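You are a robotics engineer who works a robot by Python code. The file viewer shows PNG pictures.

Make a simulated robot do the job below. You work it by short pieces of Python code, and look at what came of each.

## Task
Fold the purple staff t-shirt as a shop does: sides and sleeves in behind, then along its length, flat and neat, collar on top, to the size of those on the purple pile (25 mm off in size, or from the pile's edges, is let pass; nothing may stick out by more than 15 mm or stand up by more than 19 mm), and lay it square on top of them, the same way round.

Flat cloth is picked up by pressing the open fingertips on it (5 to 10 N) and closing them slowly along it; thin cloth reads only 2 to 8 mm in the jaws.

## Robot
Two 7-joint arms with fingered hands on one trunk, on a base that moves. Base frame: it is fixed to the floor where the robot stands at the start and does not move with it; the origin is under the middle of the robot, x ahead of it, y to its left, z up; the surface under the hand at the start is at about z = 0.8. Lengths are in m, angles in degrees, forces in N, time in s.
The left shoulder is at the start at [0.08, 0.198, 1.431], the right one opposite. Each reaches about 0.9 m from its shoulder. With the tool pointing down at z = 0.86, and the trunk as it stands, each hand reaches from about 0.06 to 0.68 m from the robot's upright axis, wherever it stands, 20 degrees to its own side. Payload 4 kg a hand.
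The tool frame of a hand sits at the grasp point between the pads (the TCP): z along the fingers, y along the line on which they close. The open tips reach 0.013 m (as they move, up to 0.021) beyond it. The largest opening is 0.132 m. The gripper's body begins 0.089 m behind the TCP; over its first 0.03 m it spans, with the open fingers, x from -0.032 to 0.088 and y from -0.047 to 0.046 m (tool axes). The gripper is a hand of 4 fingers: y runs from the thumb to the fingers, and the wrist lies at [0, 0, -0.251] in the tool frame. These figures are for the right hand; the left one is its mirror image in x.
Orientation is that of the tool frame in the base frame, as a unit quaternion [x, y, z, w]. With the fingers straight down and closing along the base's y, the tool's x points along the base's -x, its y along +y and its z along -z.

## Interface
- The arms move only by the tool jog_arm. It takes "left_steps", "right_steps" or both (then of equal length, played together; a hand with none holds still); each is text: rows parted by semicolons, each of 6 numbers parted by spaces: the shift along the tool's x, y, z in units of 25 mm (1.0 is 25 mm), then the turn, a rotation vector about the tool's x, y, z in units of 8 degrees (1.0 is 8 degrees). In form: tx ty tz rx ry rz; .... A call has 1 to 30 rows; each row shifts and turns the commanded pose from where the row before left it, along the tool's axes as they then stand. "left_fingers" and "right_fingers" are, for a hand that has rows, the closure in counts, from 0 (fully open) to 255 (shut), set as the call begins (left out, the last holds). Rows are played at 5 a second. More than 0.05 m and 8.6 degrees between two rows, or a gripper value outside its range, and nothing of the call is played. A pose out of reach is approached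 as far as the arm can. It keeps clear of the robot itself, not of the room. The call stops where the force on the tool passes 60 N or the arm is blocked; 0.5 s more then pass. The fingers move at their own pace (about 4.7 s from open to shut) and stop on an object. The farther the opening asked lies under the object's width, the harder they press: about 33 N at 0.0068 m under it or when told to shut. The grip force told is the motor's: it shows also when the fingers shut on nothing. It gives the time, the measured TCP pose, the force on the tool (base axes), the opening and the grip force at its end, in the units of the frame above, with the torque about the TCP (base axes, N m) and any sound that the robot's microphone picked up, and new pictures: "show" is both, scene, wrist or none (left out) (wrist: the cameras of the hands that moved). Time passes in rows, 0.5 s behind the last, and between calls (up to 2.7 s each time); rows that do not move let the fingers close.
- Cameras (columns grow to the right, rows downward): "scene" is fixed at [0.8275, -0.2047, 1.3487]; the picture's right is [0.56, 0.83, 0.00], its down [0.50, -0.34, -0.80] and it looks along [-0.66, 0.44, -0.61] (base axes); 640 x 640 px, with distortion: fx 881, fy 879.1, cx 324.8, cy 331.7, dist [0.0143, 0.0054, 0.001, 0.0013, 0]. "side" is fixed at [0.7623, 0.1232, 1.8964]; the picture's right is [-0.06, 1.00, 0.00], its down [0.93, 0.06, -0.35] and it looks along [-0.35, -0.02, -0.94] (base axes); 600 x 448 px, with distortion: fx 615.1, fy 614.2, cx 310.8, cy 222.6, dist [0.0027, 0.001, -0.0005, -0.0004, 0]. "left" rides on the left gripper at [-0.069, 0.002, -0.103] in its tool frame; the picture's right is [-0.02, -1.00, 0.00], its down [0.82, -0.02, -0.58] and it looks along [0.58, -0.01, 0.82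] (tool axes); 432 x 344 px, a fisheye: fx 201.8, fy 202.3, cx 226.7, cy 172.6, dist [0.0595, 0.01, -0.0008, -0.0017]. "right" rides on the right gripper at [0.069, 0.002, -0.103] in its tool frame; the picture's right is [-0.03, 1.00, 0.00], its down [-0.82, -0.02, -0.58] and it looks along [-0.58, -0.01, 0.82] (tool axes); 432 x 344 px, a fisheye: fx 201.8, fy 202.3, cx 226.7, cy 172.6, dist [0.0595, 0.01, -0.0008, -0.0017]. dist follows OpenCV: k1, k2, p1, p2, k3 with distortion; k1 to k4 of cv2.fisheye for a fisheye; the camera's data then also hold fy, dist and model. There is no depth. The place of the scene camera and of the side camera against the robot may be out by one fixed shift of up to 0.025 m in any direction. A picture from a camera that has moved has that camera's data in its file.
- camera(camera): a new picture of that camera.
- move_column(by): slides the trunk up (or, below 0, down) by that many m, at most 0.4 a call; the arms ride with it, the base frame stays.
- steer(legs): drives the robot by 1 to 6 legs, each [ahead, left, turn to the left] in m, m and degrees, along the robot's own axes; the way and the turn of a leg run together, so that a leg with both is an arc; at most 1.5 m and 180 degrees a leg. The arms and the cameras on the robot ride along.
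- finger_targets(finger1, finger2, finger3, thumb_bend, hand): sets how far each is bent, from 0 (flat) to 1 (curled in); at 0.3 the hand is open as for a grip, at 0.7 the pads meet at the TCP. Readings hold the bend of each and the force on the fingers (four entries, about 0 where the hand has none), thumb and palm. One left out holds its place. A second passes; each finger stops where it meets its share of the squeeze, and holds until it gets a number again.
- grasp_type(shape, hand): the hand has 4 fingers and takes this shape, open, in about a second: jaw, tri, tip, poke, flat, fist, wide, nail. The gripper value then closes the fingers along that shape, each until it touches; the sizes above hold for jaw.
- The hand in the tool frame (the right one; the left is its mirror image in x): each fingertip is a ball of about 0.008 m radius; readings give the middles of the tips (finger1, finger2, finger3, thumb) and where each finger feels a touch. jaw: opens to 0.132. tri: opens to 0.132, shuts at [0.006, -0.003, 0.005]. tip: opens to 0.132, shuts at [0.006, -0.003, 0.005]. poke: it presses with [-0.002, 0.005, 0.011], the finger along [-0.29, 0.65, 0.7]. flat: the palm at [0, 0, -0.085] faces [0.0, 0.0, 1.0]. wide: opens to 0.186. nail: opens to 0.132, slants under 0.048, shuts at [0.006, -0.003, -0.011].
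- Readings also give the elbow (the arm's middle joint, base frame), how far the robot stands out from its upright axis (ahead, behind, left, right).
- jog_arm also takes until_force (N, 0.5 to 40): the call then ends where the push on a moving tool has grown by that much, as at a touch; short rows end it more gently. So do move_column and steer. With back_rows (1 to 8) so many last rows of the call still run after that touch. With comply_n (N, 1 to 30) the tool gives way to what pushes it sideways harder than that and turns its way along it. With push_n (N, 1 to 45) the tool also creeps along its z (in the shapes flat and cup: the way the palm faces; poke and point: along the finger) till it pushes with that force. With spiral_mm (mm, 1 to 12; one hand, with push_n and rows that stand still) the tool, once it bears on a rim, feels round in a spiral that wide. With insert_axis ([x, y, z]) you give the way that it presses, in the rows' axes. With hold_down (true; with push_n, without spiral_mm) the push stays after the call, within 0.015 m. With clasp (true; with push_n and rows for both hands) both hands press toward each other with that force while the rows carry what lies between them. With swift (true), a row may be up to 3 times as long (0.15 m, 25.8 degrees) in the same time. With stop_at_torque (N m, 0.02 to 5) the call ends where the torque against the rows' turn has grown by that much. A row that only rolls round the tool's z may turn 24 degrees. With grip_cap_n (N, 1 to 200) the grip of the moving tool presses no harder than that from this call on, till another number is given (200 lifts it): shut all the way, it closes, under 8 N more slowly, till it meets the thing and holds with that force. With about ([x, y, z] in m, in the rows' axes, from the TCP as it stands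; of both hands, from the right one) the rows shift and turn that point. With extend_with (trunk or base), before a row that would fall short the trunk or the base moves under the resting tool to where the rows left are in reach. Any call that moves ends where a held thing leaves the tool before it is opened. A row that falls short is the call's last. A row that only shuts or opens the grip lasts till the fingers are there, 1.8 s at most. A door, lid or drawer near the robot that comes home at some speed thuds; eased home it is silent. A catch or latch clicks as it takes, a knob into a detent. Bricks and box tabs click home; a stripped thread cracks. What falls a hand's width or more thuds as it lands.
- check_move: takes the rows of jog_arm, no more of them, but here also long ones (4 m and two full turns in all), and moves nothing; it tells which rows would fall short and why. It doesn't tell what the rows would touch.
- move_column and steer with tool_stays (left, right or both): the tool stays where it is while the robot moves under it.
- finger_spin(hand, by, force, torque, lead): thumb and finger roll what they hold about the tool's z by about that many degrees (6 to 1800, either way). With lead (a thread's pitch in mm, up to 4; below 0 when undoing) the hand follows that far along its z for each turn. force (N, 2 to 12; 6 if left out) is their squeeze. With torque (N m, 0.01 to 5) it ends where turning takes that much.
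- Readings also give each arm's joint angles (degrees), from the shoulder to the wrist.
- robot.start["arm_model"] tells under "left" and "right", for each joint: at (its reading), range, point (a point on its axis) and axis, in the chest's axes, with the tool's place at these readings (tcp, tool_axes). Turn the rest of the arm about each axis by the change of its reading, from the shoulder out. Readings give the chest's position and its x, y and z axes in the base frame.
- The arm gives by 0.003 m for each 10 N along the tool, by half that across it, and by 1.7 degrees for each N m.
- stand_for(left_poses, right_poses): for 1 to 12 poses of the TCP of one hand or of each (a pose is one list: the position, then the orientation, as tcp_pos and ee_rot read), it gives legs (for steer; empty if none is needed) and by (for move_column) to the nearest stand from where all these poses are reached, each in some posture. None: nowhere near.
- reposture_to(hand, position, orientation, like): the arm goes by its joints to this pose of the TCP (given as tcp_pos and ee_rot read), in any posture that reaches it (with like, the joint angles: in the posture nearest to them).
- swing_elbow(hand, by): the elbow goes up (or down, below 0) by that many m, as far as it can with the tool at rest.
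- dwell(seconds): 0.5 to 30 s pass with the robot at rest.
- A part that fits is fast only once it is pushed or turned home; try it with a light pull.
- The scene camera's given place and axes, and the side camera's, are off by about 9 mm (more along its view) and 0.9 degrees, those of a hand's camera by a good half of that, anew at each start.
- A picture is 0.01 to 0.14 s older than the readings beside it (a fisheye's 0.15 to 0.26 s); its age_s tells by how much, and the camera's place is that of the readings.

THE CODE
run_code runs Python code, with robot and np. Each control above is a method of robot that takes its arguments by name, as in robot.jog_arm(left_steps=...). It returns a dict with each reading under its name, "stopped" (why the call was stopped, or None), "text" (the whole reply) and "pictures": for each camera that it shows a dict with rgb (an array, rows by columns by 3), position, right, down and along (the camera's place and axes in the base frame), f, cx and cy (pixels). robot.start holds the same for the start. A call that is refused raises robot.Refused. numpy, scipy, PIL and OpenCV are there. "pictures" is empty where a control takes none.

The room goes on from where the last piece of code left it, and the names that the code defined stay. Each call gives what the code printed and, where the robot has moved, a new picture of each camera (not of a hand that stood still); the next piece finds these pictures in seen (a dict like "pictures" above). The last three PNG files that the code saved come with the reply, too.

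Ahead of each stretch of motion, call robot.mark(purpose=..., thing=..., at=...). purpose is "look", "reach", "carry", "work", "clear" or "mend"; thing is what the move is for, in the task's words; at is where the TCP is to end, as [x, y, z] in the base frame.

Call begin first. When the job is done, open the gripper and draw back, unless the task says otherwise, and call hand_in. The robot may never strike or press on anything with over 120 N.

Request:
begin()

```text
The code runs in /workdir/runs/start0.
clock: 0.0
left_tcp_pos: [0.3795, 0.2578, 0.9989]
left_ee_rot: [0.001, 1.0, 0.0, 0.0]
left_force: [0.0, 0.0, 0.0]
left_wrist_torque: [0.0, 0.0, 0.0]
left_grip_width: 0.132
left_grasp_force: 0.1
left_shape: jaw
left_bend: [0.3, 0.3, 0.3, 0.3]
left_finger forces: [0.0, 0.1, 0.0, 0.0, 0.0, 0.0]
left_fingertips: [[-0.0171, 0.0745, 0.0056], [0.0178, 0.0734, 0.0054], [0.018, -0.0736, 0.0054], [-0.0174, -0.0737, 0.0049]]
left_joint angles: [11.4, -39.7, 69.4, 81.6, 57.7, -144.9, 136.2]
left_elbow: [0.087, 0.1991, 1.173]
right_tcp_pos: [0.311, -0.0669, 0.9987]
right_ee_rot: [0.0, 1.0, -0.001, -0.001]
right_force: [0.0, 0.0, 0.0]
right_wrist_torque: [0.0, 0.0, 0.0]
right_grip_width: 0.132
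right_grasp_force: 0.1
right_shape: jaw
right_bend: [0.3, 0.3, 0.3, 0.3]
right_finger forces: [0.0, 0.0, 0.1, 0.1, 0.0, 0.1]
right_fingertips: [[0.0181, 0.0742, 0.0048], [-0.0179, 0.074, 0.0047], [-0.0183, -0.0742, 0.0057], [0.0178, -0.0741, 0.005]]
right_joint angles: [-29.6, -47.1, 66.9, 92.0, 121.3, 146.1, 60.9]
right_elbow: [0.052, -0.213, 1.17]
trunk travel left (down, up): [-0.84, 0.0]
robot x, y, heading: [-0.0007, -0.0026, -0.0]
stands out: [0.47, 0.28, 0.34, 0.34]
chest position: [0.0012, 0.0003, 1.4304]
chest axes: [[1.0, 0.0, -0.0008], [0.0, 1.0, -0.0002], [0.0008, 0.0002, 1.0]]
at 0 s; pictures: scene, right, left, side
```

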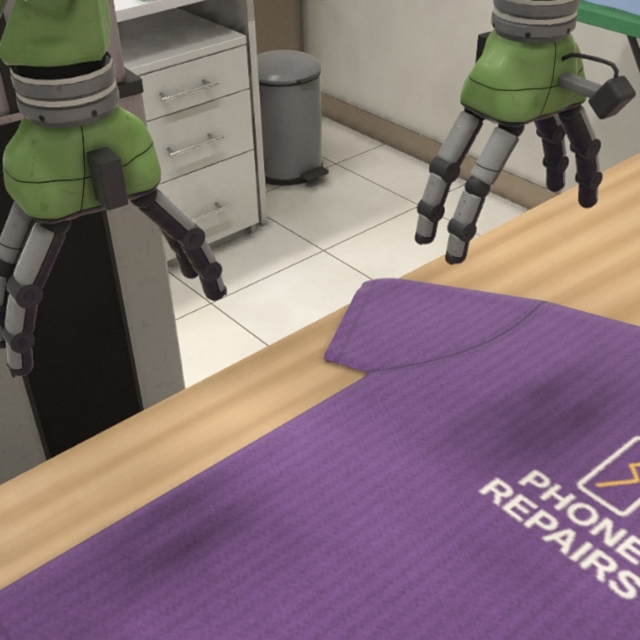

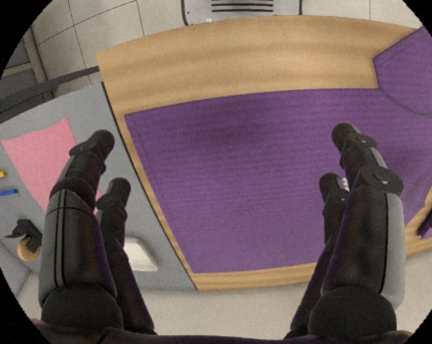

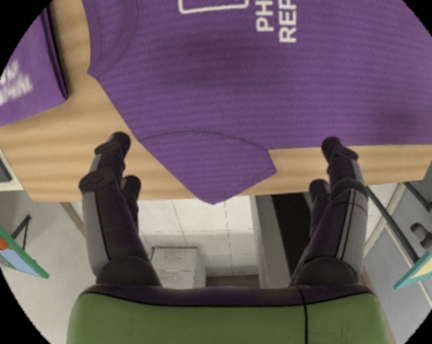

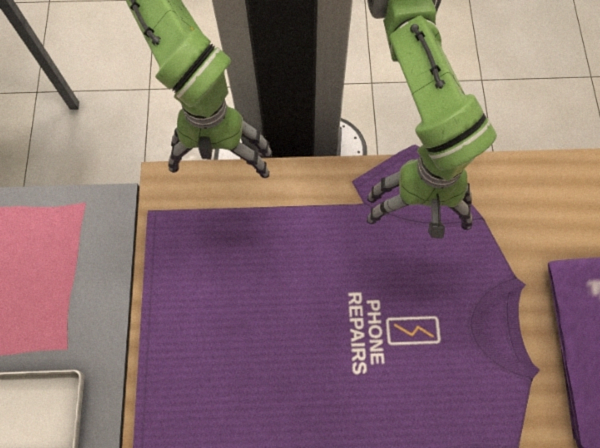

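```python
import numpy as np, cv2, os
from PIL import Image
print(os.getcwd())
S=robot.start
for k,v in S.items():
    if k not in('pictures','text'): print(k, v)
for c,p in S['pictures'].items():
    print(c,{k:(v if k!='rgb' else v.shape) for k,v in p.items()})
    Image.fromarray(p['rgb']).save(f'start_{c}.png')
```

```text
/workdir/runs/start0
stopped None
clock 0.0
left_tcp_pos [0.3795, 0.2578, 0.9989]
left_ee_rot [0.001, 1.0, 0.0, 0.0]
left_force [0.0, 0.0, 0.0]
left_wrist_torque [0.0, 0.0, 0.0]
left_grip_width 0.132
left_grasp_force 0.1
left_shape jaw
left_bend [0.3, 0.3, 0.3, 0.3]
left_finger forces [0.0, 0.1, 0.0, 0.0, 0.0, 0.0]
left_fingertips [[-0.0171, 0.0745, 0.0056], [0.0178, 0.0734, 0.0054], [0.018, -0.0736, 0.0054], [-0.0174, -0.0737, 0.0049]]
left_joint angles [11.4, -39.7, 69.4, 81.6, 57.7, -144.9, 136.2]
left_elbow [0.087, 0.1991, 1.173]
right_tcp_pos [0.311, -0.0669, 0.9987]
right_ee_rot [0.0, 1.0, -0.001, -0.001]
right_force [0.0, 0.0, 0.0]
right_wrist_torque [0.0, 0.0, 0.0]
right_grip_width 0.132
right_grasp_force 0.1
right_shape jaw
right_bend [0.3, 0.3, 0.3, 0.3]
right_finger forces [0.0, 0.0, 0.1, 0.1, 0.0, 0.1]
right_fingertips [[0.0181, 0.0742, 0.0048], [-0.0179, 0.074, 0.0047], [-0.0183, -0.0742, 0.0057], [0.0178, -0.0741, 0.005]]
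right_joint angles [-29.6, -47.1, 66.9, 92.0, 121.3, 146.1, 60.9]
right_elbow [0.052, -0.213, 1.17]
trunk travel left (down, up) [-0.84, 0.0]
robot x, y, heading [-0.0007, -0.0026, -0.0]
stands out [0.47, 0.28, 0.34, 0.34]
chest position [0.0012, 0.0003, 1.4304]
chest axes [[1.0, 0.0, -0.0008], [0.0, 1.0, -0.0002], [0.0008, 0.0002, 1.0]]
arm_model {'left': {'at': [11.37, -39.71, 69.41, 81.62, 57.67, -144.87, 136.18], 'range': [[-107.0, 107.0], [-66.0, 124.0], [-26.0, 95.0], [2.0, 147.0], [-164.0, 164.0], [-164.0, 164.0], [-172.0, 172.0]], 'point': [[0.0787, 0.1972, 0.1003], [0.0788, 0.1972, 0.0002], [-0.0263, 0.1761, -0.129], [0.0861, 0.1987, -0.257], [0.1881, 0.2192, -0.2549], [0.3775, 0.2573, -0.1793], [0.3776, 0.2573, -0.2493]], 'axis': [[-0.0008, -0.0002, 1.0], [0.1971, -0.9804, -0.0001], [0.1971, -0.9804, -0.0001], [0.1971, -0.9804, -0.0001], [-0.913, -0.1835, -0.3644], [-0.6267, -0.5984, 0.4991], [-0.0013, -0.0004, 1.0]], 'slides': [False, False, False, False, False, False, False], 'tcp': [0.3779, 0.2574, -0.4307], 'tool_axes': [[-1.0, 0.0022, -0.0013], [0.0022, 1.0, 0.0004], [0.0013, 0.0004, -1.0]]}, 'right': {'at': [-29.56, -47.06, 66.92, 91.96, 121.32, 146.11, 60.9], 'range': [[-107.0, 107.0], [-66.0, 124.0], [-26.0, 95.0], [2.0, 147.0], [-164.0, 164.0], [-164.0, 164.0], [-172.0, 172.0]], 'point': [[0.0787, -0.1979, 0.1002], [0.0788, -0.1979, 0.0002], [-0.028, -0.2585, -0.1144], [0.0512, -0.2136, -0.26], [0.1417, -0.1623, -0.2571], [0.3092, -0.0673, -0.1798], [0.3092, -0.0673, -0.2498]], 'axis': [[0.0008, 0.0002, -1.0], [0.4933, -0.8699, 0.0002], [0.4933, -0.8699, 0.0002], [0.4933, -0.8699, 0.0002], [0.8073, 0.4578, 0.3725], [0.4214, 0.7564, -0.5003], [0.0005, -0.0004, -1.0]], 'slides': [False, False, False, False, False, False, False], 'tcp': [0.3093, -0.0674,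 -0.4311], 'tool_axes': [[-1.0, 0.0002, -0.0005], [0.0002, 1.0, -0.0004], [0.0005, -0.0004, -1.0]]}}
scene {'position': array([ 0.8275, -0.2047,  1.3487]), 'right': array([0.5557, 0.8314, 0.    ]), 'down': array([ 0.5036, -0.3366, -0.7957]), 'along': array([-0.6615,  0.4421, -0.6057]), 'f': 881.0, 'cx': 324.8, 'cy': 331.7, 'fy': 879.1, 'dist': array([0.0143, 0.0054, 0.001 , 0.0013, 0.    ]), 'model': 'radial', 'age_s': 0.081, 'rgb': (640, 640, 3)}
right {'position': array([ 0.2419, -0.0646,  1.102 ]), 'right': array([2.510e-02, 9.997e-01, 4.000e-04]), 'down': array([ 0.8171, -0.0207,  0.5761]), 'along': array([ 0.576 , -0.0142, -0.8173]), 'f': 201.8, 'cx': 226.7, 'cy': 172.6, 'fy': 202.3, 'dist': array([ 0.0595,  0.01  , -0.0008, -0.0017]), 'model': 'fisheye', 'age_s': 0.217, 'rgb': (344, 432, 3)}
left {'position': array([0.4489, 0.2602, 1.1013]), 'right': array([ 0.0233, -0.9997, -0.0011]), 'down': array([-0.8156, -0.0196,  0.5783]), 'along': array([-0.5781, -0.0126, -0.8158]), 'f': 201.8, 'cx': 226.7, 'cy': 172.6, 'fy': 202.3, 'dist': array([ 0.0595,  0.01  , -0.0008, -0.0017]), 'model': 'fisheye', 'age_s': 0.262, 'rgb': (344, 432, 3)}
side {'position': array([0.7623, 0.1232, 1.8964]), 'right': array([-0.0598,  0.9982,  0.    ]), 'down': array([ 0.9347,  0.056 , -0.3511]), 'along': array([-0.3504, -0.021 , -0.9363]), 'f': 615.1, 'cx': 310.8, 'cy': 222.6, 'fy': 614.2, 'dist': array([ 0.0027,  0.001 , -0.0005, -0.0004,  0.    ]), 'model': 'radial', 'age_s': 0.066, 'rgb': (448, 600, 3)}
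at 0 s; pictures: start_right.png, start_left.png, start_side.png
```

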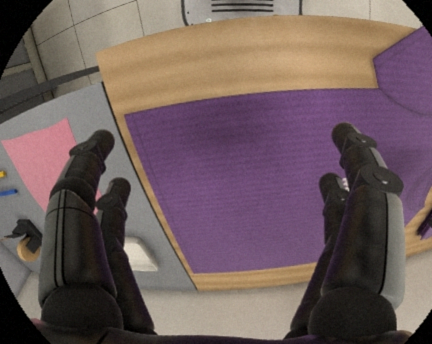

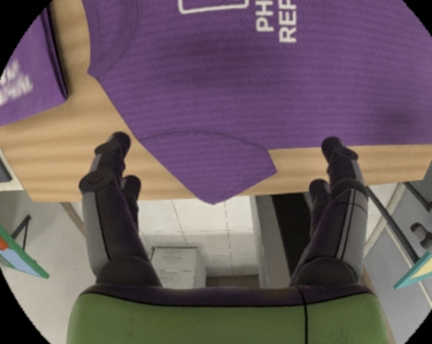

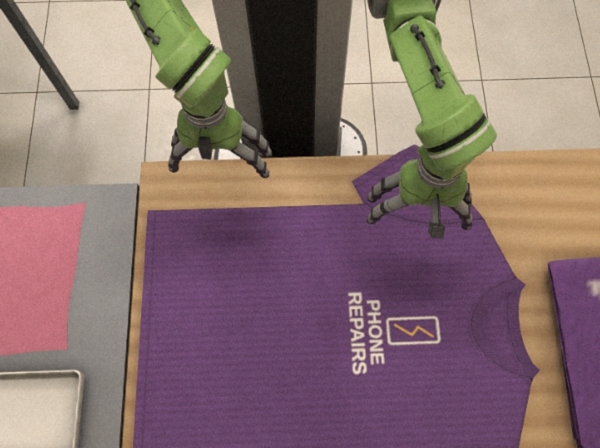

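```python
def cam_R(p): return np.array([p['right'],p['down'],p['along']],float)
def Kof(p): return np.array([[p['f'],0,p['cx']],[0,p.get('fy',p['f']),p['cy']],[0,0,1.]])
def proj(p,P):
    P=np.asarray(P,float).reshape(-1,3)
    c=(P-np.array(p['position']))@cam_R(p).T
    d=np.array(p['dist'],float)
    if p['model']=='fisheye':
        r=np.hypot(c[:,0],c[:,1]); th=np.arctan2(r,c[:,2])
        thd=th*(1+d[0]*th**2+d[1]*th**4+d[2]*th**6+d[3]*th**8)
        s=thd/np.maximum(r,1e-9)
        u=np.stack([c[:,0]*s*p['f']+p['cx'],c[:,1]*s*p['fy']+p['cy']],1)
        u[th>1.5]=-1e4
        return u
    x=c[:,0]/c[:,2];y=c[:,1]/c[:,2];r2=x*x+y*y
    k=1+d[0]*r2+d[1]*r2**2+d[4]*r2**3
    xd=x*k+2*d[2]*x*y+d[3]*(r2+2*x*x); yd=y*k+d[2]*(r2+2*y*y)+2*d[3]*x*y
    u=np.stack([xd*p['f']+p['cx'],yd*p['fy']+p['cy']],1)
    u[c[:,2]<=0.01]=-1e4
    return u
def ray(p,uv):
    uv=np.asarray(uv,float).reshape(-1,1,2)
    d=np.array(p['dist'],float)
    if p['model']=='fisheye':
        xd=(uv[:,0,0]-p['cx'])/p['f'];yd=(uv[:,0,1]-p['cy'])/p['fy']
        thd=np.hypot(xd,yd); th=thd.copy()
        for _ in range(20):
            f=th*(1+d[0]*th**2+d[1]*th**4+d[2]*th**6+d[3]*th**8)-thd
            fp=1+3*d[0]*th**2+5*d[1]*th**4+7*d[2]*th**6+9*d[3]*th**8
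            th-=f/fp
        s=np.sin(th)/np.maximum(thd,1e-9)
        c=np.stack([xd*s,yd*s,np.cos(th)],1)
    else:
        n=cv2.undistortPoints(uv,Kof(p),d).reshape(-1,2)
        c=np.c_[n,np.ones(len(n))]
    w=c@cam_R(p)
    return w/np.linalg.norm(w,axis=1,keepdims=True)
def bp(p,uv,z=0.8):
    w=ray(p,uv); o=np.array(p['position'])
    return o+w*((z-o[2])/w[:,2])[:,None]
def ortho(p,z=0.8,xr=(0.1,1.1),yr=(-0.5,0.9),res=0.0015,grid=True):
    # picture: columns = +y, rows = +x (as the side camera)
    ys=np.arange(yr[0],yr[1],res); xs=np.arange(xr[0],xr[1],res)
    Y,X=np.meshgrid(ys,xs)
    u=proj(p,np.stack([X.ravel(),Y.ravel(),np.full(X.size,z)],1)).astype(np.float32)
    im=cv2.remap(p['rgb'],u[:,0].reshape(X.shape),u[:,1].reshape(X.shape),cv2.INTER_CUBIC)
    im=np.ascontiguousarray(im)
    if grid:
        ov=im.copy()
        for y in np.arange(np.ceil(yr[0]*10)/10,yr[1],0.1):
            c=int(round((y-yr[0])/res)); cv2.line(ov,(c,0),(c,im.shape[0]),(0,255,255),1); cv2.putText(im,f'{y:.1f}',(c+2,12),0,0.4,(255,255,0),1);cv2.putText(ov,f'{y:.1f}',(c+2,12),0,0.4,(255,255,0),1)
        for x in np.arange(np.ceil(xr[0]*10)/10,xr[1],0.1):
            r=int(round((x-xr[0])/res)); cv2.line(ov,(0,r),(im.shape[1],r),(0,255,255),1); cv2.putText(im,f'{x:.1f}',(2,r-2),0,0.4,(255,255,0),1);cv2.putText(ov,f'{x:.1f}',(2,r-2),0,0.4,(255,255,0),1)
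        im=cv2.addWeighted(ov,0.35,im,0.65,0)
    return im
def save(im,n): Image.fromarray(im).save(n)
def zoom(p,box,k=3):
    x0,y0,x1,y1=box
    return cv2.resize(p['rgb'][y0:y1,x0:x1],None,fx=k,fy=k,interpolation=cv2.INTER_CUBIC)
P0=S['pictures']
for c in ['side','left','right']:
    save(ortho(P0[c]),f'o_{c}.png')
```

```text
at 0 s; pictures: o_side.png, o_left.png, o_right.png
```

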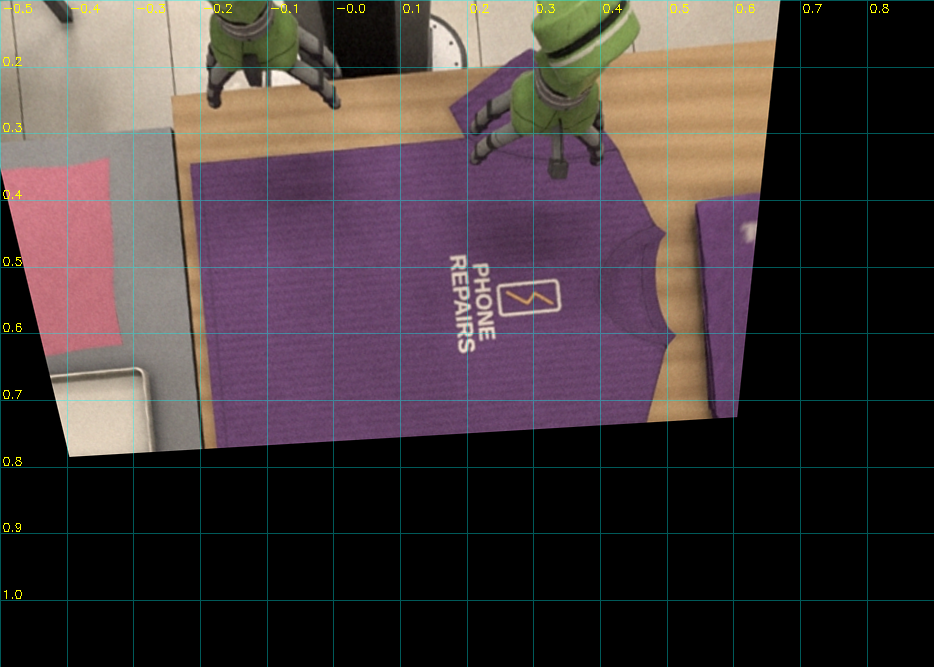

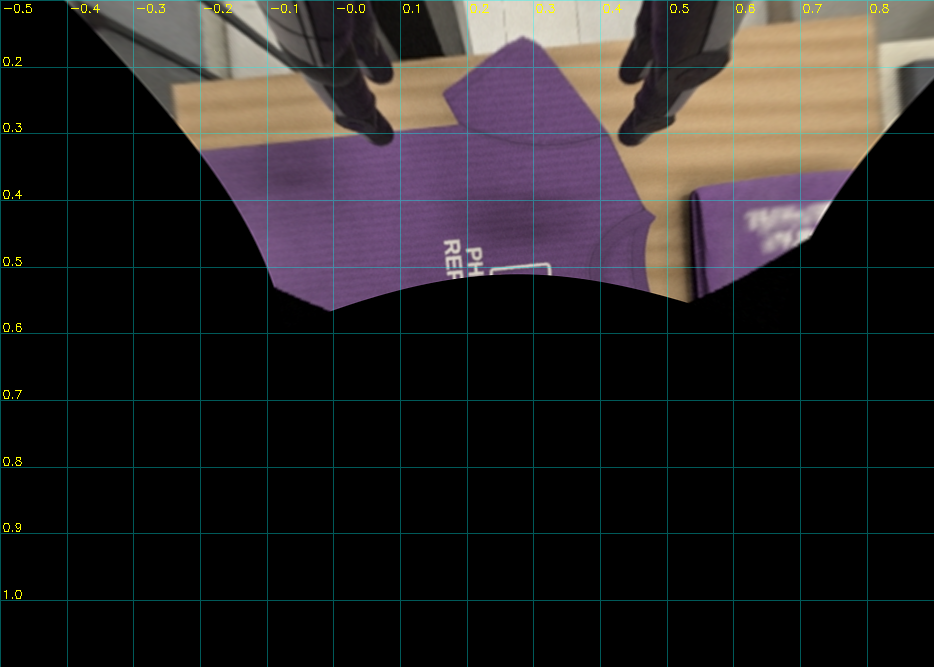

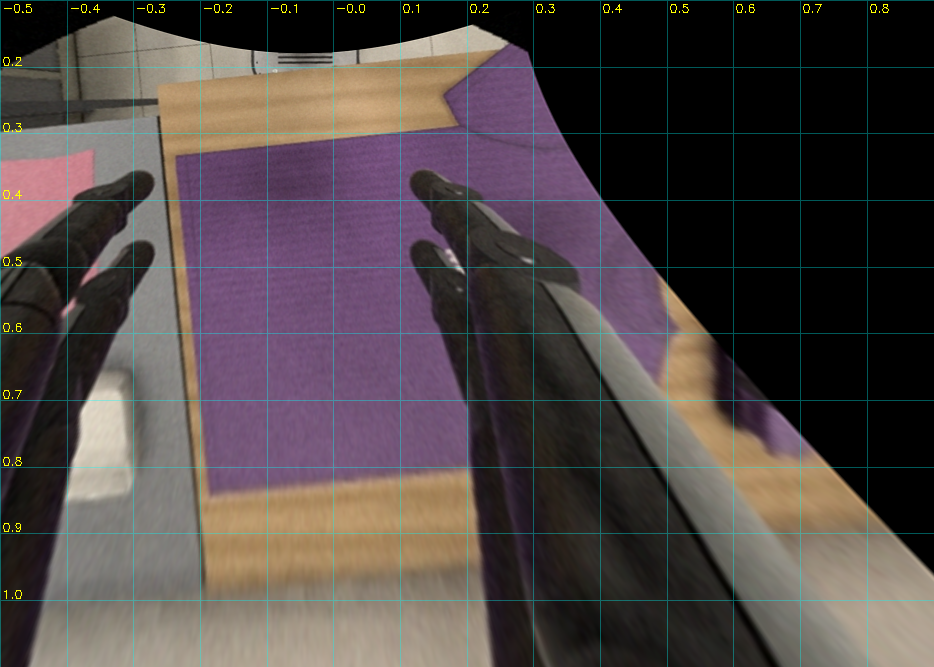

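```python
def enh(im,lo=1,hi=99):
    g=im.astype(float); a,b=np.percentile(g,lo),np.percentile(g,hi)
    return np.clip((g-a)/(b-a)*255,0,255).astype(np.uint8)
save(zoom(P0['side'],(420,230,600,448),5),'a.png')
save(zoom(P0['left'],(0,0,220,220),5),'b.png')
save(zoom(P0['right'],(330,130,432,300),6),'c.png')
```

```text
at 0 s; pictures: a.png, b.png, c.png
```

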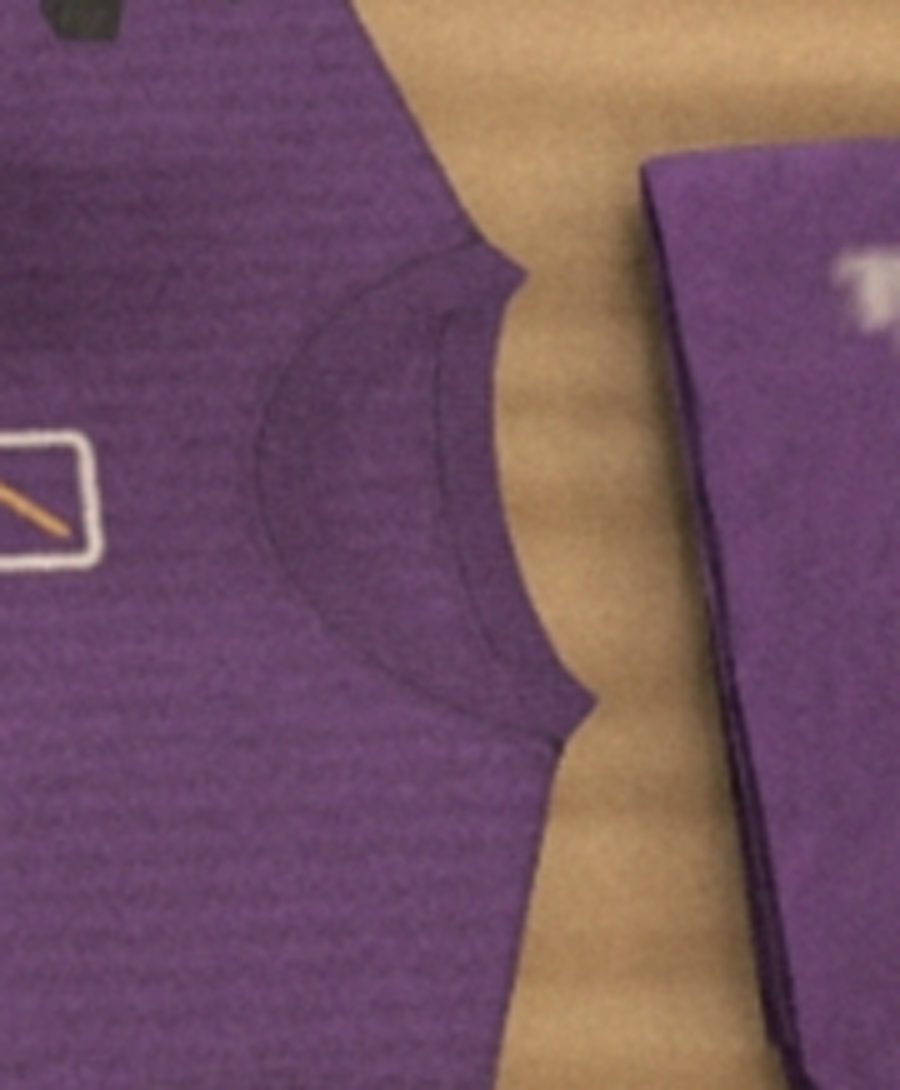

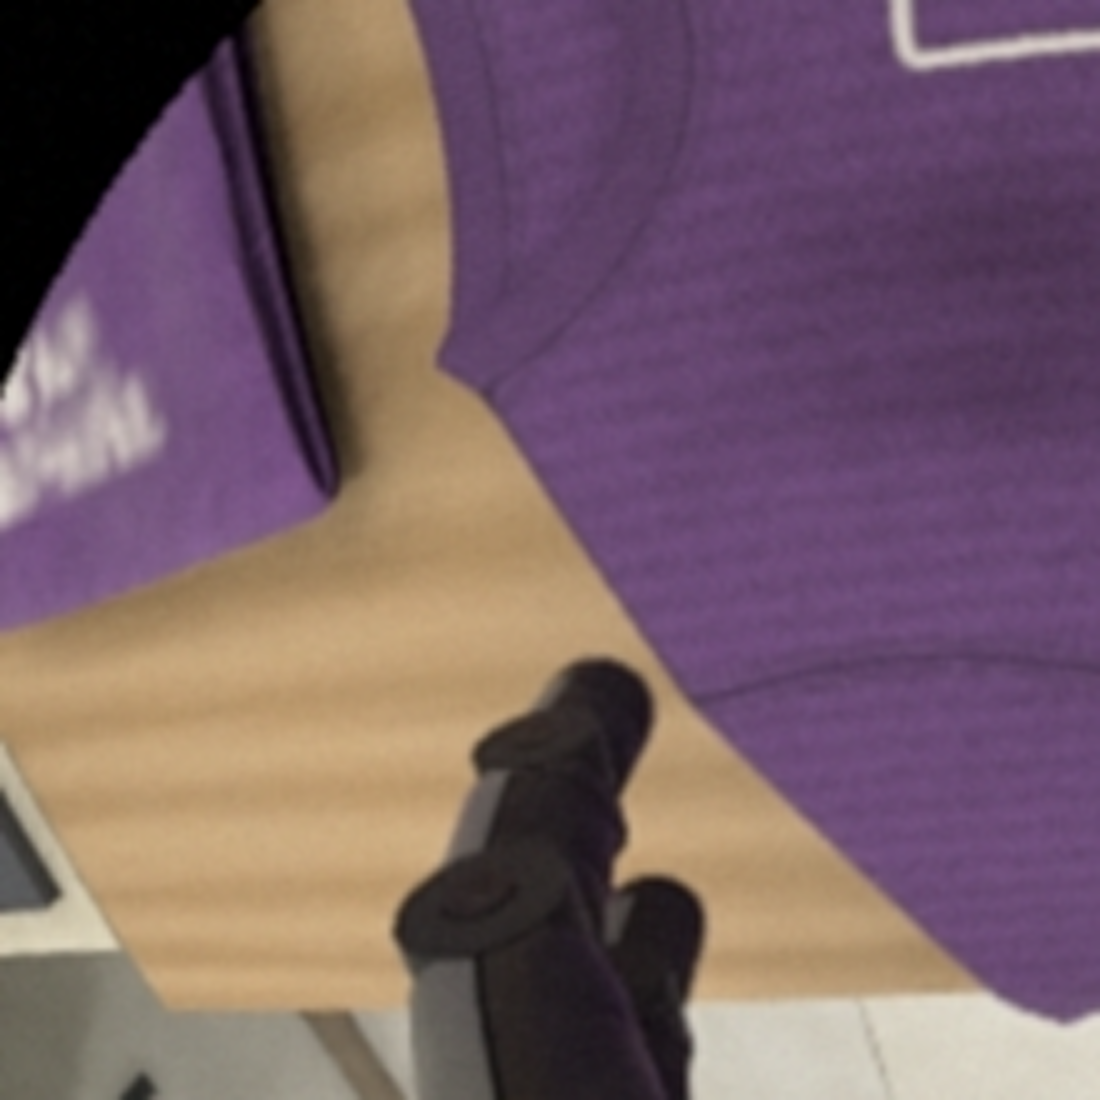

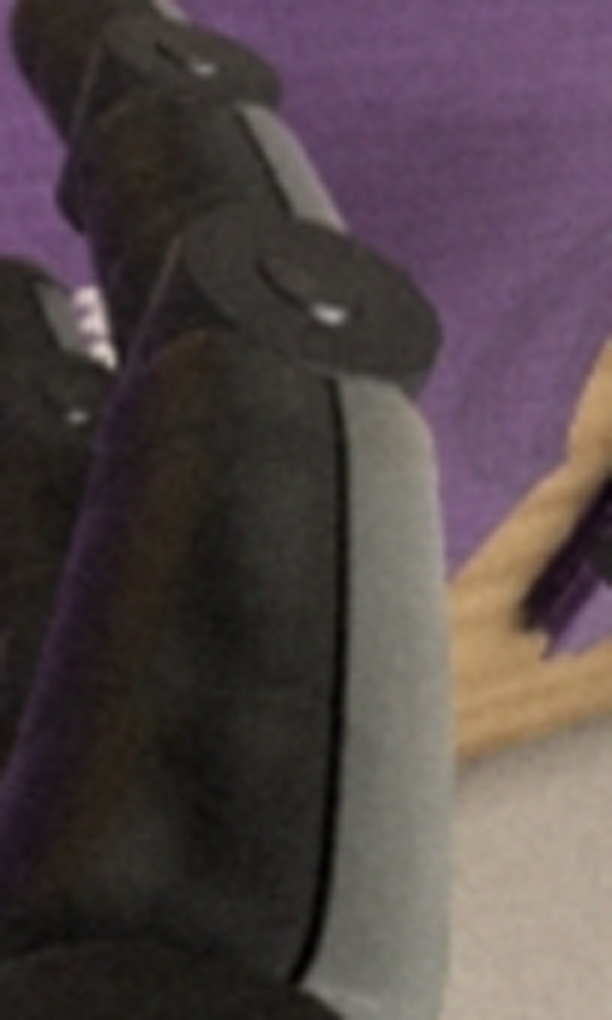

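```python
import time
print(os.cpu_count())
def shot(c,n=6):
    ims=[];p=None
    for i in range(n):
        r=robot.camera(camera=c); p=r['pictures'][c]; ims.append(p['rgb'].astype(float))
    q=dict(p); q['rgb']=np.clip(np.mean(ims,0)+.5,0,255).astype(np.uint8); return q
t=time.time()
r=robot.camera(camera='side'); print(r.keys(), r['text'][:500], time.time()-t)
A0={c:shot(c,5) for c in ['side','scene','left','right']}
print(time.time()-t)
save(zoom(A0['side'],(120,60,600,448),3),'a.png')
save(zoom(A0['left'],(0,0,432,344),3),'b.png')
save(zoom(A0['right'],(0,0,432,344),3),'c.png')
```

```text
2
dict_keys(['stopped', 'text', 'taken', 'pictures']) taken 0.5396347045898438
7.921732187271118
at 0 s; pictures: a.png, b.png, c.png
```

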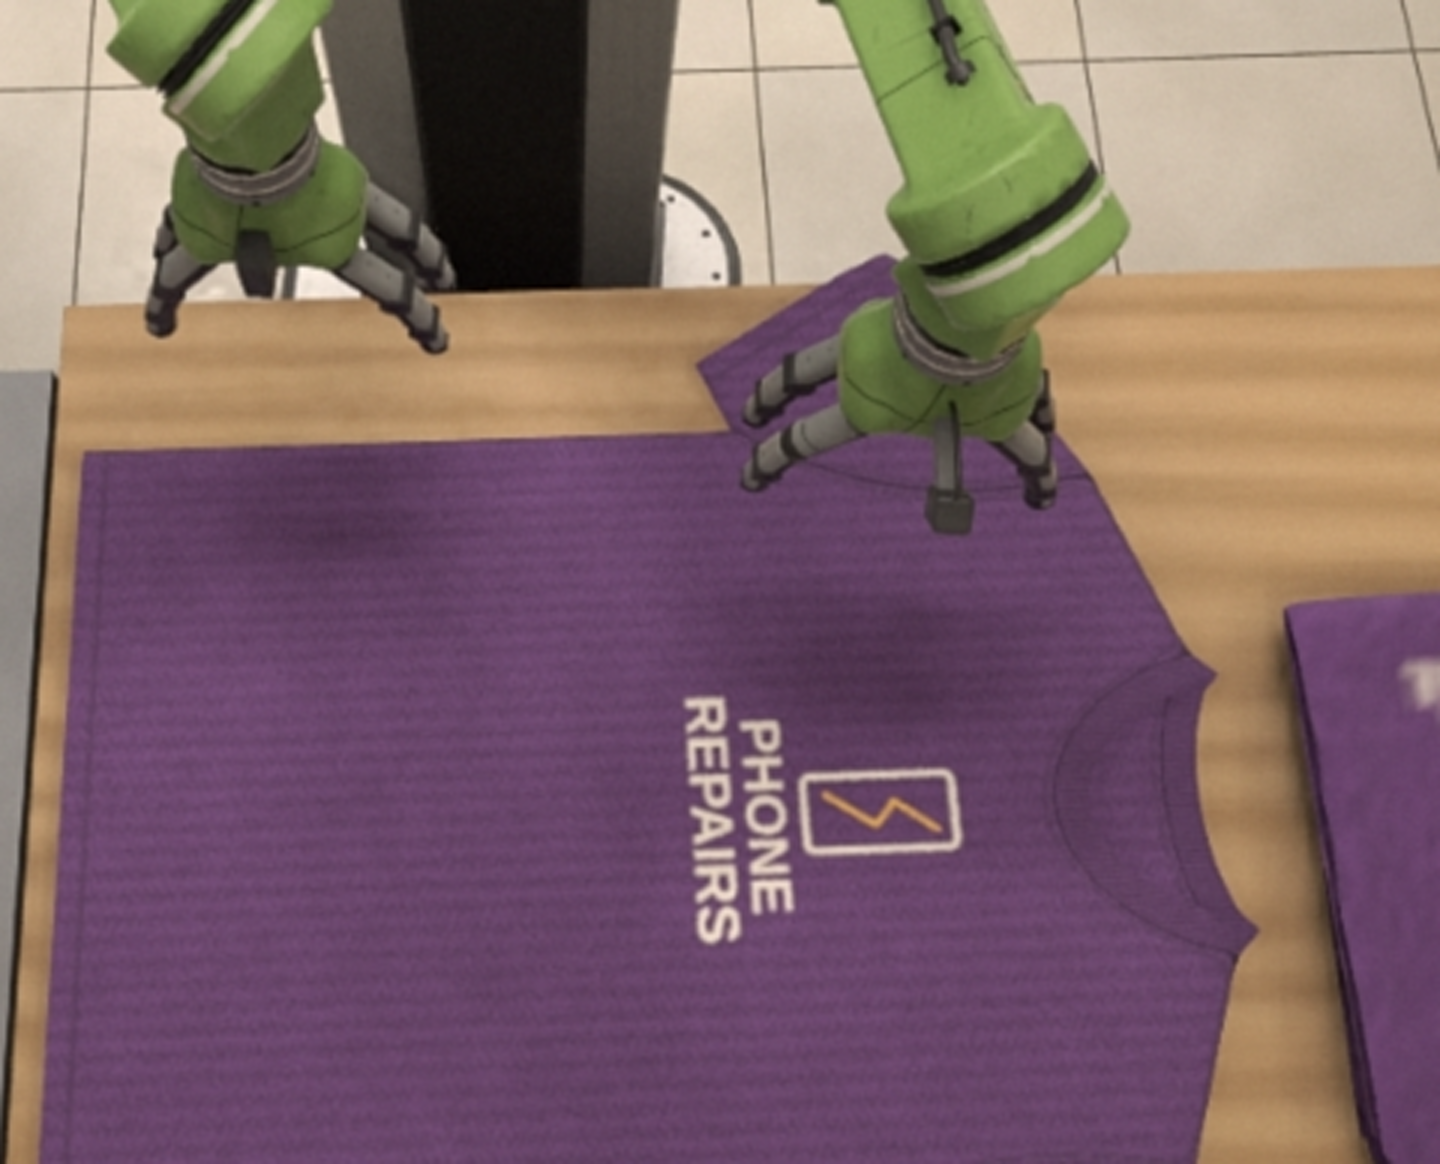

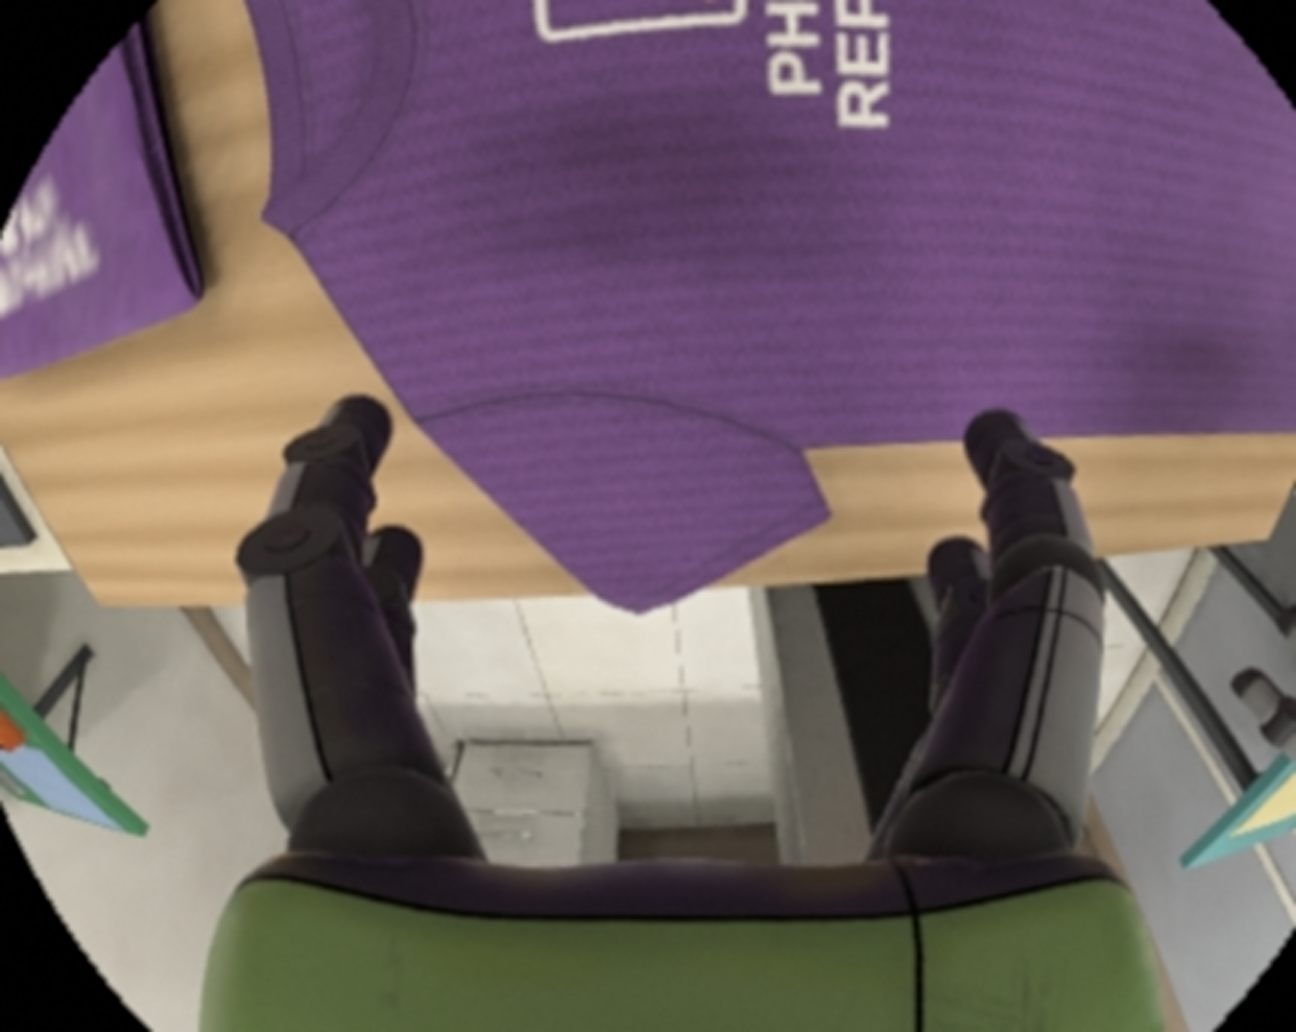

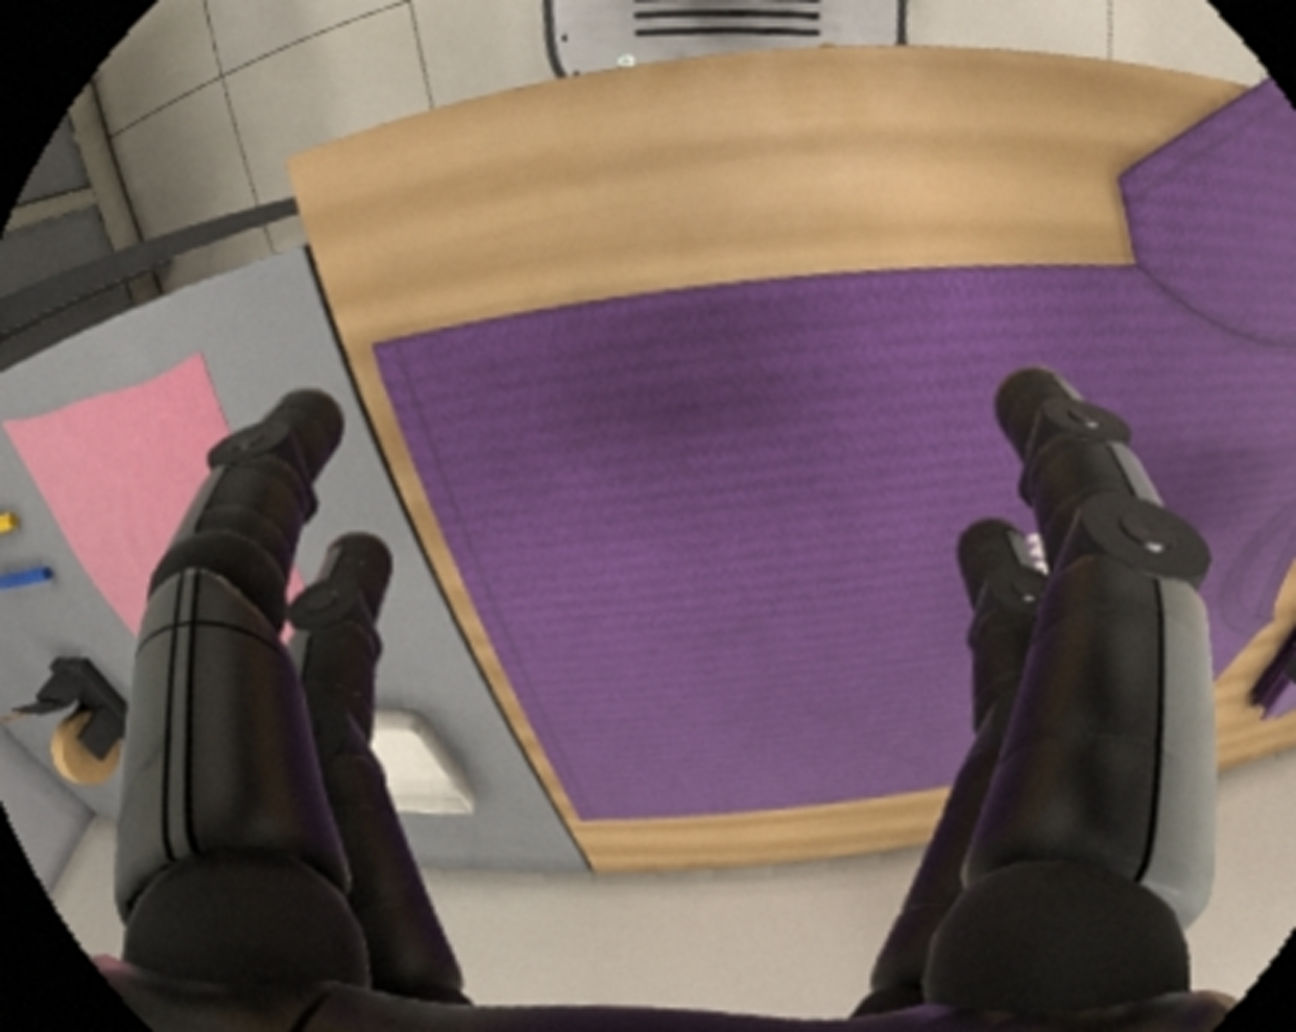

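```python
from scipy.spatial.transform import Rotation as Rot
from scipy.optimize import least_squares
def uz(xy,o=(0,0),k=3): return (o[0]+(xy[0]+.5)/k-.5, o[1]+(xy[1]+.5)/k-.5)
def pose(r,h): return np.array(r[h+'_tcp_pos'],float),Rot.from_quat(r[h+'_ee_rot'])
def tips(r,h):
    p,R=pose(r,h); return p+R.apply(np.array(r[h+'_fingertips']))
im=zoom(A0['scene'],(0,100,640,640),2)
for h in('left','right'):
    for i,u in enumerate(proj(A0['scene'],tips(S,h))): cv2.circle(im,(int(u[0]*2),int((u[1]-100)*2)),3,(255,0,0),-1); cv2.putText(im,h[0]+str(i),(int(u[0]*2)+4,int((u[1]-100)*2)),0,.5,(255,255,0),1)
save(im,'a.png')
im=zoom(A0['side'],(150,120,500,250),4)
for h in('left','right'):
    for i,u in enumerate(proj(A0['side'],tips(S,h))): cv2.circle(im,(int((u[0]-150)*4),int((u[1]-120)*4)),3,(255,0,0),-1); cv2.putText(im,h[0]+str(i),(int((u[0]-150)*4)+4,int((u[1]-120)*4)),0,.5,(255,255,0),1)
save(im,'b.png')
for h in('left','right'): print(h,proj(A0[h],tips(S,h))*3+1)
print('wall/floor',bp(A0['scene'],[(330,117),(450,172),(520,205)],0))
```

```text
left [[ 339.47085298  418.90238179]
 [ 381.49234836  548.73259217]
 [ 980.37509099  561.56775864]
 [1027.56733545  435.32907307]]
right [[1023.74751178  414.65431959]
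 [ 983.62446297  548.67662317]
 [ 382.3677025   560.12686714]
 [ 335.12517799  432.04975544]]
wall/floor [[-1.73365561  1.52997834  0.        ]
 [-1.14360983  1.61186652  0.        ]
 [-0.85072645  1.64752152  0.        ]]
at 0 s; pictures: a.png, b.png
```

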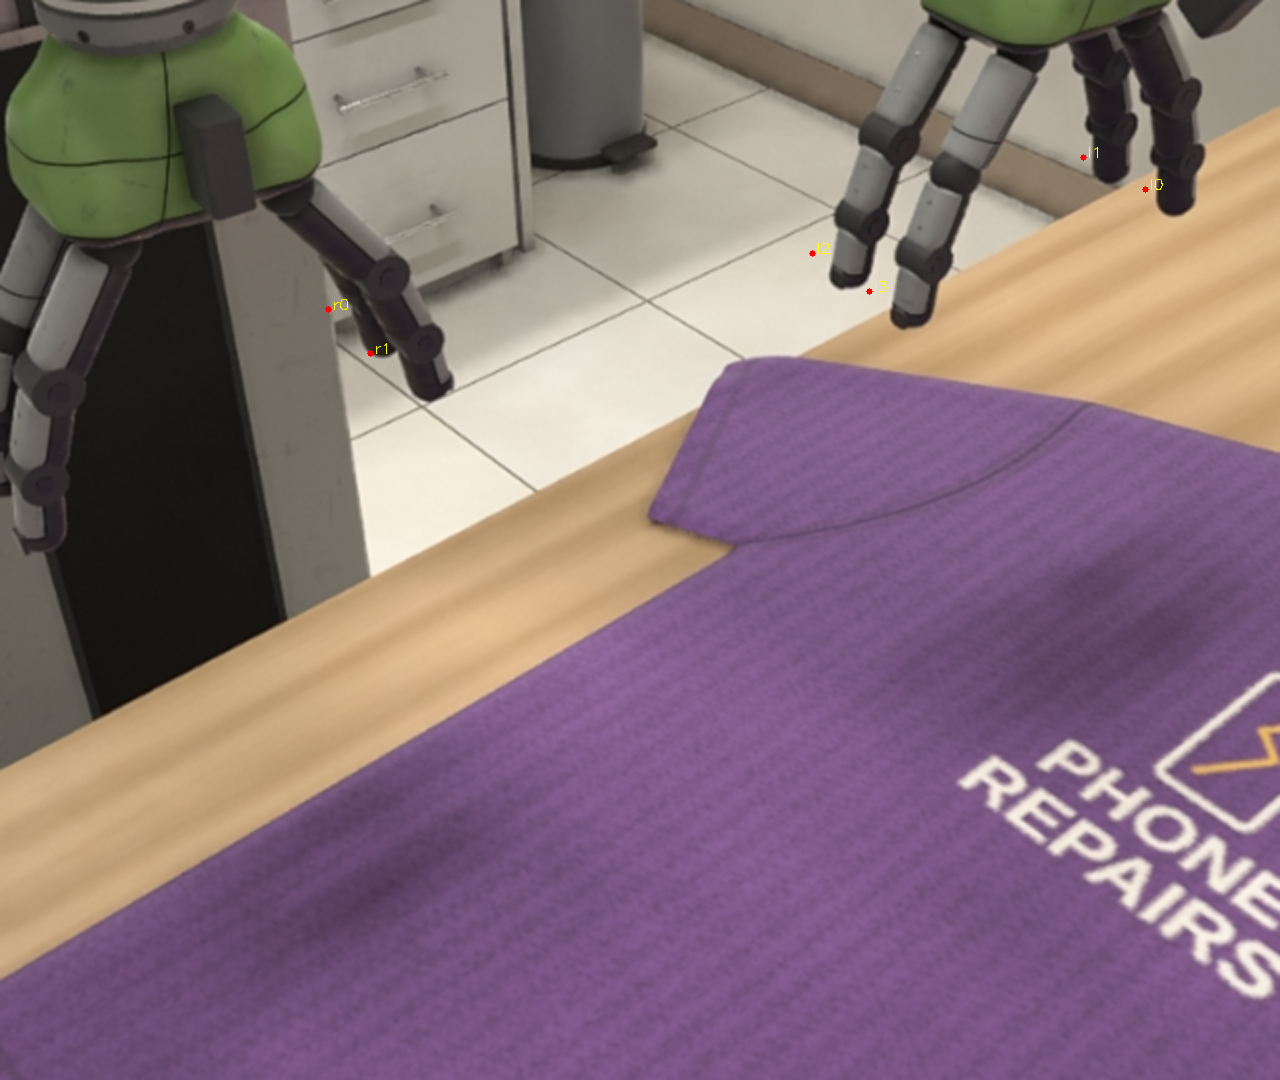

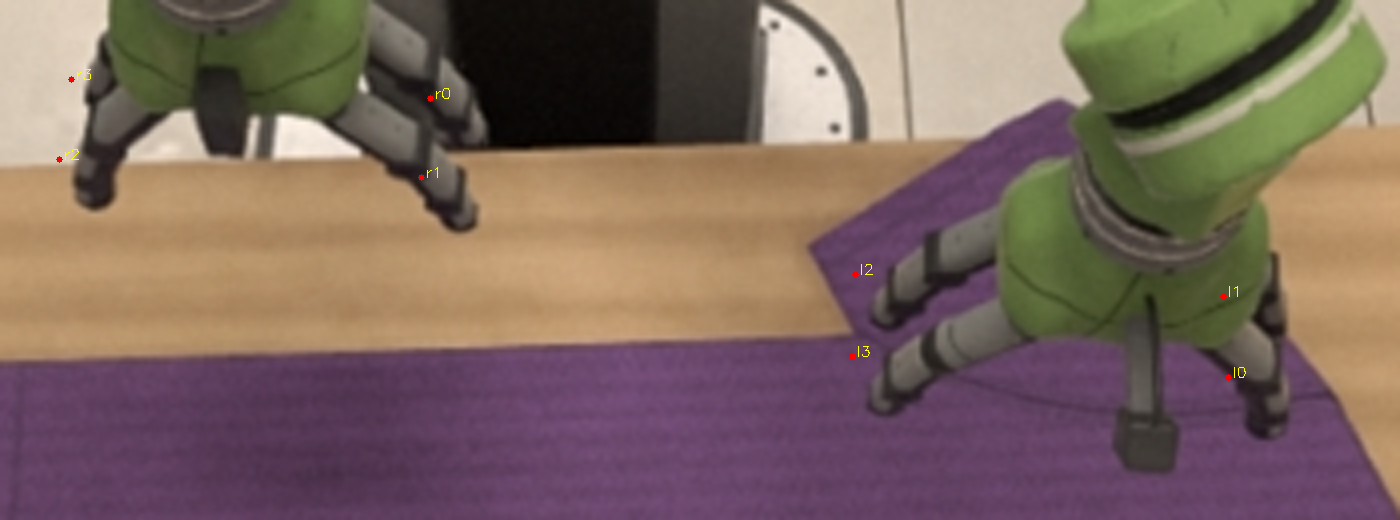

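```python
CAL={c:np.zeros(6) for c in['side','scene','left','right']}
def corr(p,c,x=None):
    x=CAL[c] if x is None else x
    q=dict(p); R=cam_R(p)          # rows = cam axes
    R=np.linalg.svd(R)[0]@np.linalg.svd(R)[2]
    R2=Rot.from_rotvec(x[3:]).as_matrix().T@R
    q['position']=np.array(p['position'])+x[:3]@R
    q['right'],q['down'],q['along']=R2
    return q
OBS=[]  # (camname, pic, name or xyz, uv, sigma)
def add(c,p,d,o=(0,0),k=3,s=0.6):
    for n,xy in d.items(): OBS.append((c,p,n,np.array(uz(xy,o,k)),s))
def addtips(c,p,r,d,o=(0,0),k=3,s=1.0):
    for n,xy in d.items(): OBS.append((c,p,tips(r,'left' if n[0]=='l' else 'right')[int(n[1])],np.array(uz(xy,o,k)),s))
add('side',A0['side'],dict(T_nr=(64,307),hem_n=(84,452),under_n=(696,365),pit_n=(737,433),sh_n=(1089,474),cb_n=(1185,652),ct_n=(1217,676),ct_f=(1259,931),cb_f=(1238,955),R=(685,699),P=(741,721),X_pile=(1286,606)),(120,60))
add('left',A0['left'],dict(ct_n=(262,215),cb_n=(293,236),sh_n=(413,419),under_n=(831,515),pit_n=(803,450),T_nr=(1269,539),T_nl=(102,605),R=(887,128),P=(820,94),X_pile=(192,302),tip_n=(640,614)))
add('right',A0['right'],dict(T_nr=(288,160),hem_n=(373,346),hem_f=(581,821),under_n=(1119,181),pit_n=(1136,263),T_fr=(595,871)))
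add('scene',A0['scene'],dict(under_n=(648,517),pit_n=(735,546),sh_n=(1094,404),R=(958,782),P=(1036,765)),(0,100),2,1.0)
addtips('scene',A0['scene'],S,dict(l2=(850,270),l3=(912,310),l1=(1110,165),l0=(1176,196),r1=(431,378),r0=(383,337),r2=(40,530)),(0,100),2,1.5)
addtips('side',A0['side'],S,dict(r2=(94,191),r1=(459,213),l2=(887,310),l3=(885,397),l0=(1267,420)),(150,120),4,0.7)
addtips('left',A0['left'],S,dict(l0=(359,427),l3=(997,440),l1=(394,555),l2=(957,565)),s=1.5)
addtips('right',A0['right'],S,dict(r3=(308,424),r0=(1030,402),r2=(360,563),r1=(989,550)),s=1.5)
PT={}
def BA(z0=0.8,sz=0.01,verbose=True):
    names=sorted({o[2] for o in OBS if isinstance(o[2],str)}); cams=list(CAL)
    x0=[np.concatenate([CAL[c] for c in cams]),[z0]]
    for n in names:
        o=[o for o in OBS if isinstance(o[2],str) and o[2]==n][0]
        x0.append(PT[n] if n in PT else bp(o[1],o[3],0.8)[0])
    x0=np.concatenate(x0)
    def f(x,rep=False):
        C={c:x[6*i:6*i+6] for i,c in enumerate(cams)}; zt=x[24]; P={n:x[25+3*i:28+3*i] for i,n in enumerate(names)}
        res=[];cache={}
        for c,p,n,uv,s in OBS:
            if id(p) not in cache: cache[id(p)]=corr(p,c,C[c])
            e=proj(cache[id(p)],P[n] if isinstance(n,str) else n)[0]-uv; res.append(e/s)
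            if rep and np.linalg.norm(e)>1.5*s: print('  res',c,n,e.round(1))
        for c in cams:
            h=c in('left','right'); res.append(C[c][:3]/(0.004 if h else 0.018)); res.append(C[c][3:]/np.radians(0.45 if h else 0.8))
        res.append([(zt-z0)/sz])
        for n in names:
            if n[0]=='X': res.append([(P[n][2]-0.83)/0.05])
            else: res.append([(P[n][2]-zt-(0 if n[0]=='T' else 0.002))/0.001])
        return np.concatenate(res)
    s=least_squares(f,x0,loss='soft_l1',x_scale=0.01); x=s.x
    for i,c in enumerate(cams): CAL[c]=x[6*i:6*i+6]
    for i,n in enumerate(names): PT[n]=x[25+3*i:28+3*i]
    if verbose:
        f(x,True); print('cost',s.cost,'zt',x[24])
        for c in cams: print(c,(CAL[c][:3]*1e3).round(1),np.degrees(CAL[c][3:]).round(2))
        for n in names: print(n,PT[n].round(4))
    return x[24]
ZT=BA()
```

```text
res side pit_n [-1.7 -1.1]
  res side sh_n [0.4 0.9]
  res scene pit_n [ 2.  -0.1]
  res scene [0.39675257 0.18406535 0.994     ] [ 0.2 -2.3]
  res side [0.36135284 0.18423615 0.9935    ] [0.8 0.8]
cost 23.31894600852745 zt 0.8005277637386894
side [-10.8 -11.5   1.8] [ 0.16 -0.12 -0.42]
scene [-23.8  -2.1 -13.6] [0.38 0.33 1.55]
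left [  0.8   0.3 -10.7] [ 0.48  0.23 -0.16]
right [2.9 1.  7.1] [ 0.28 -0.21 -0.11]
P [0.4815 0.1959 0.8025]
R [0.4697 0.1619 0.8026]
T_fr [ 0.9656 -0.1848  0.8005]
T_nl [0.1226 0.8106 0.8005]
T_nr [ 0.2317 -0.2592  0.8003]
X_pile [0.3976 0.5175 0.8373]
cb_f [0.6008 0.4884 0.8025]
cb_n [0.4197 0.4669 0.8025]
ct_f [0.5862 0.5015 0.8025]
ct_n [0.4337 0.4853 0.8024]
hem_f [ 0.8275 -0.1807  0.8025]
hem_n [ 0.3348 -0.2299  0.8029]
pit_n [0.2901 0.1835 0.8016]
sh_n [0.3075 0.4124 0.8025]
tip_n [0.1588 0.2799 0.8025]
under_n [0.247  0.1592 0.8032]
at 0 s; pictures: none, as the robot has not moved
```

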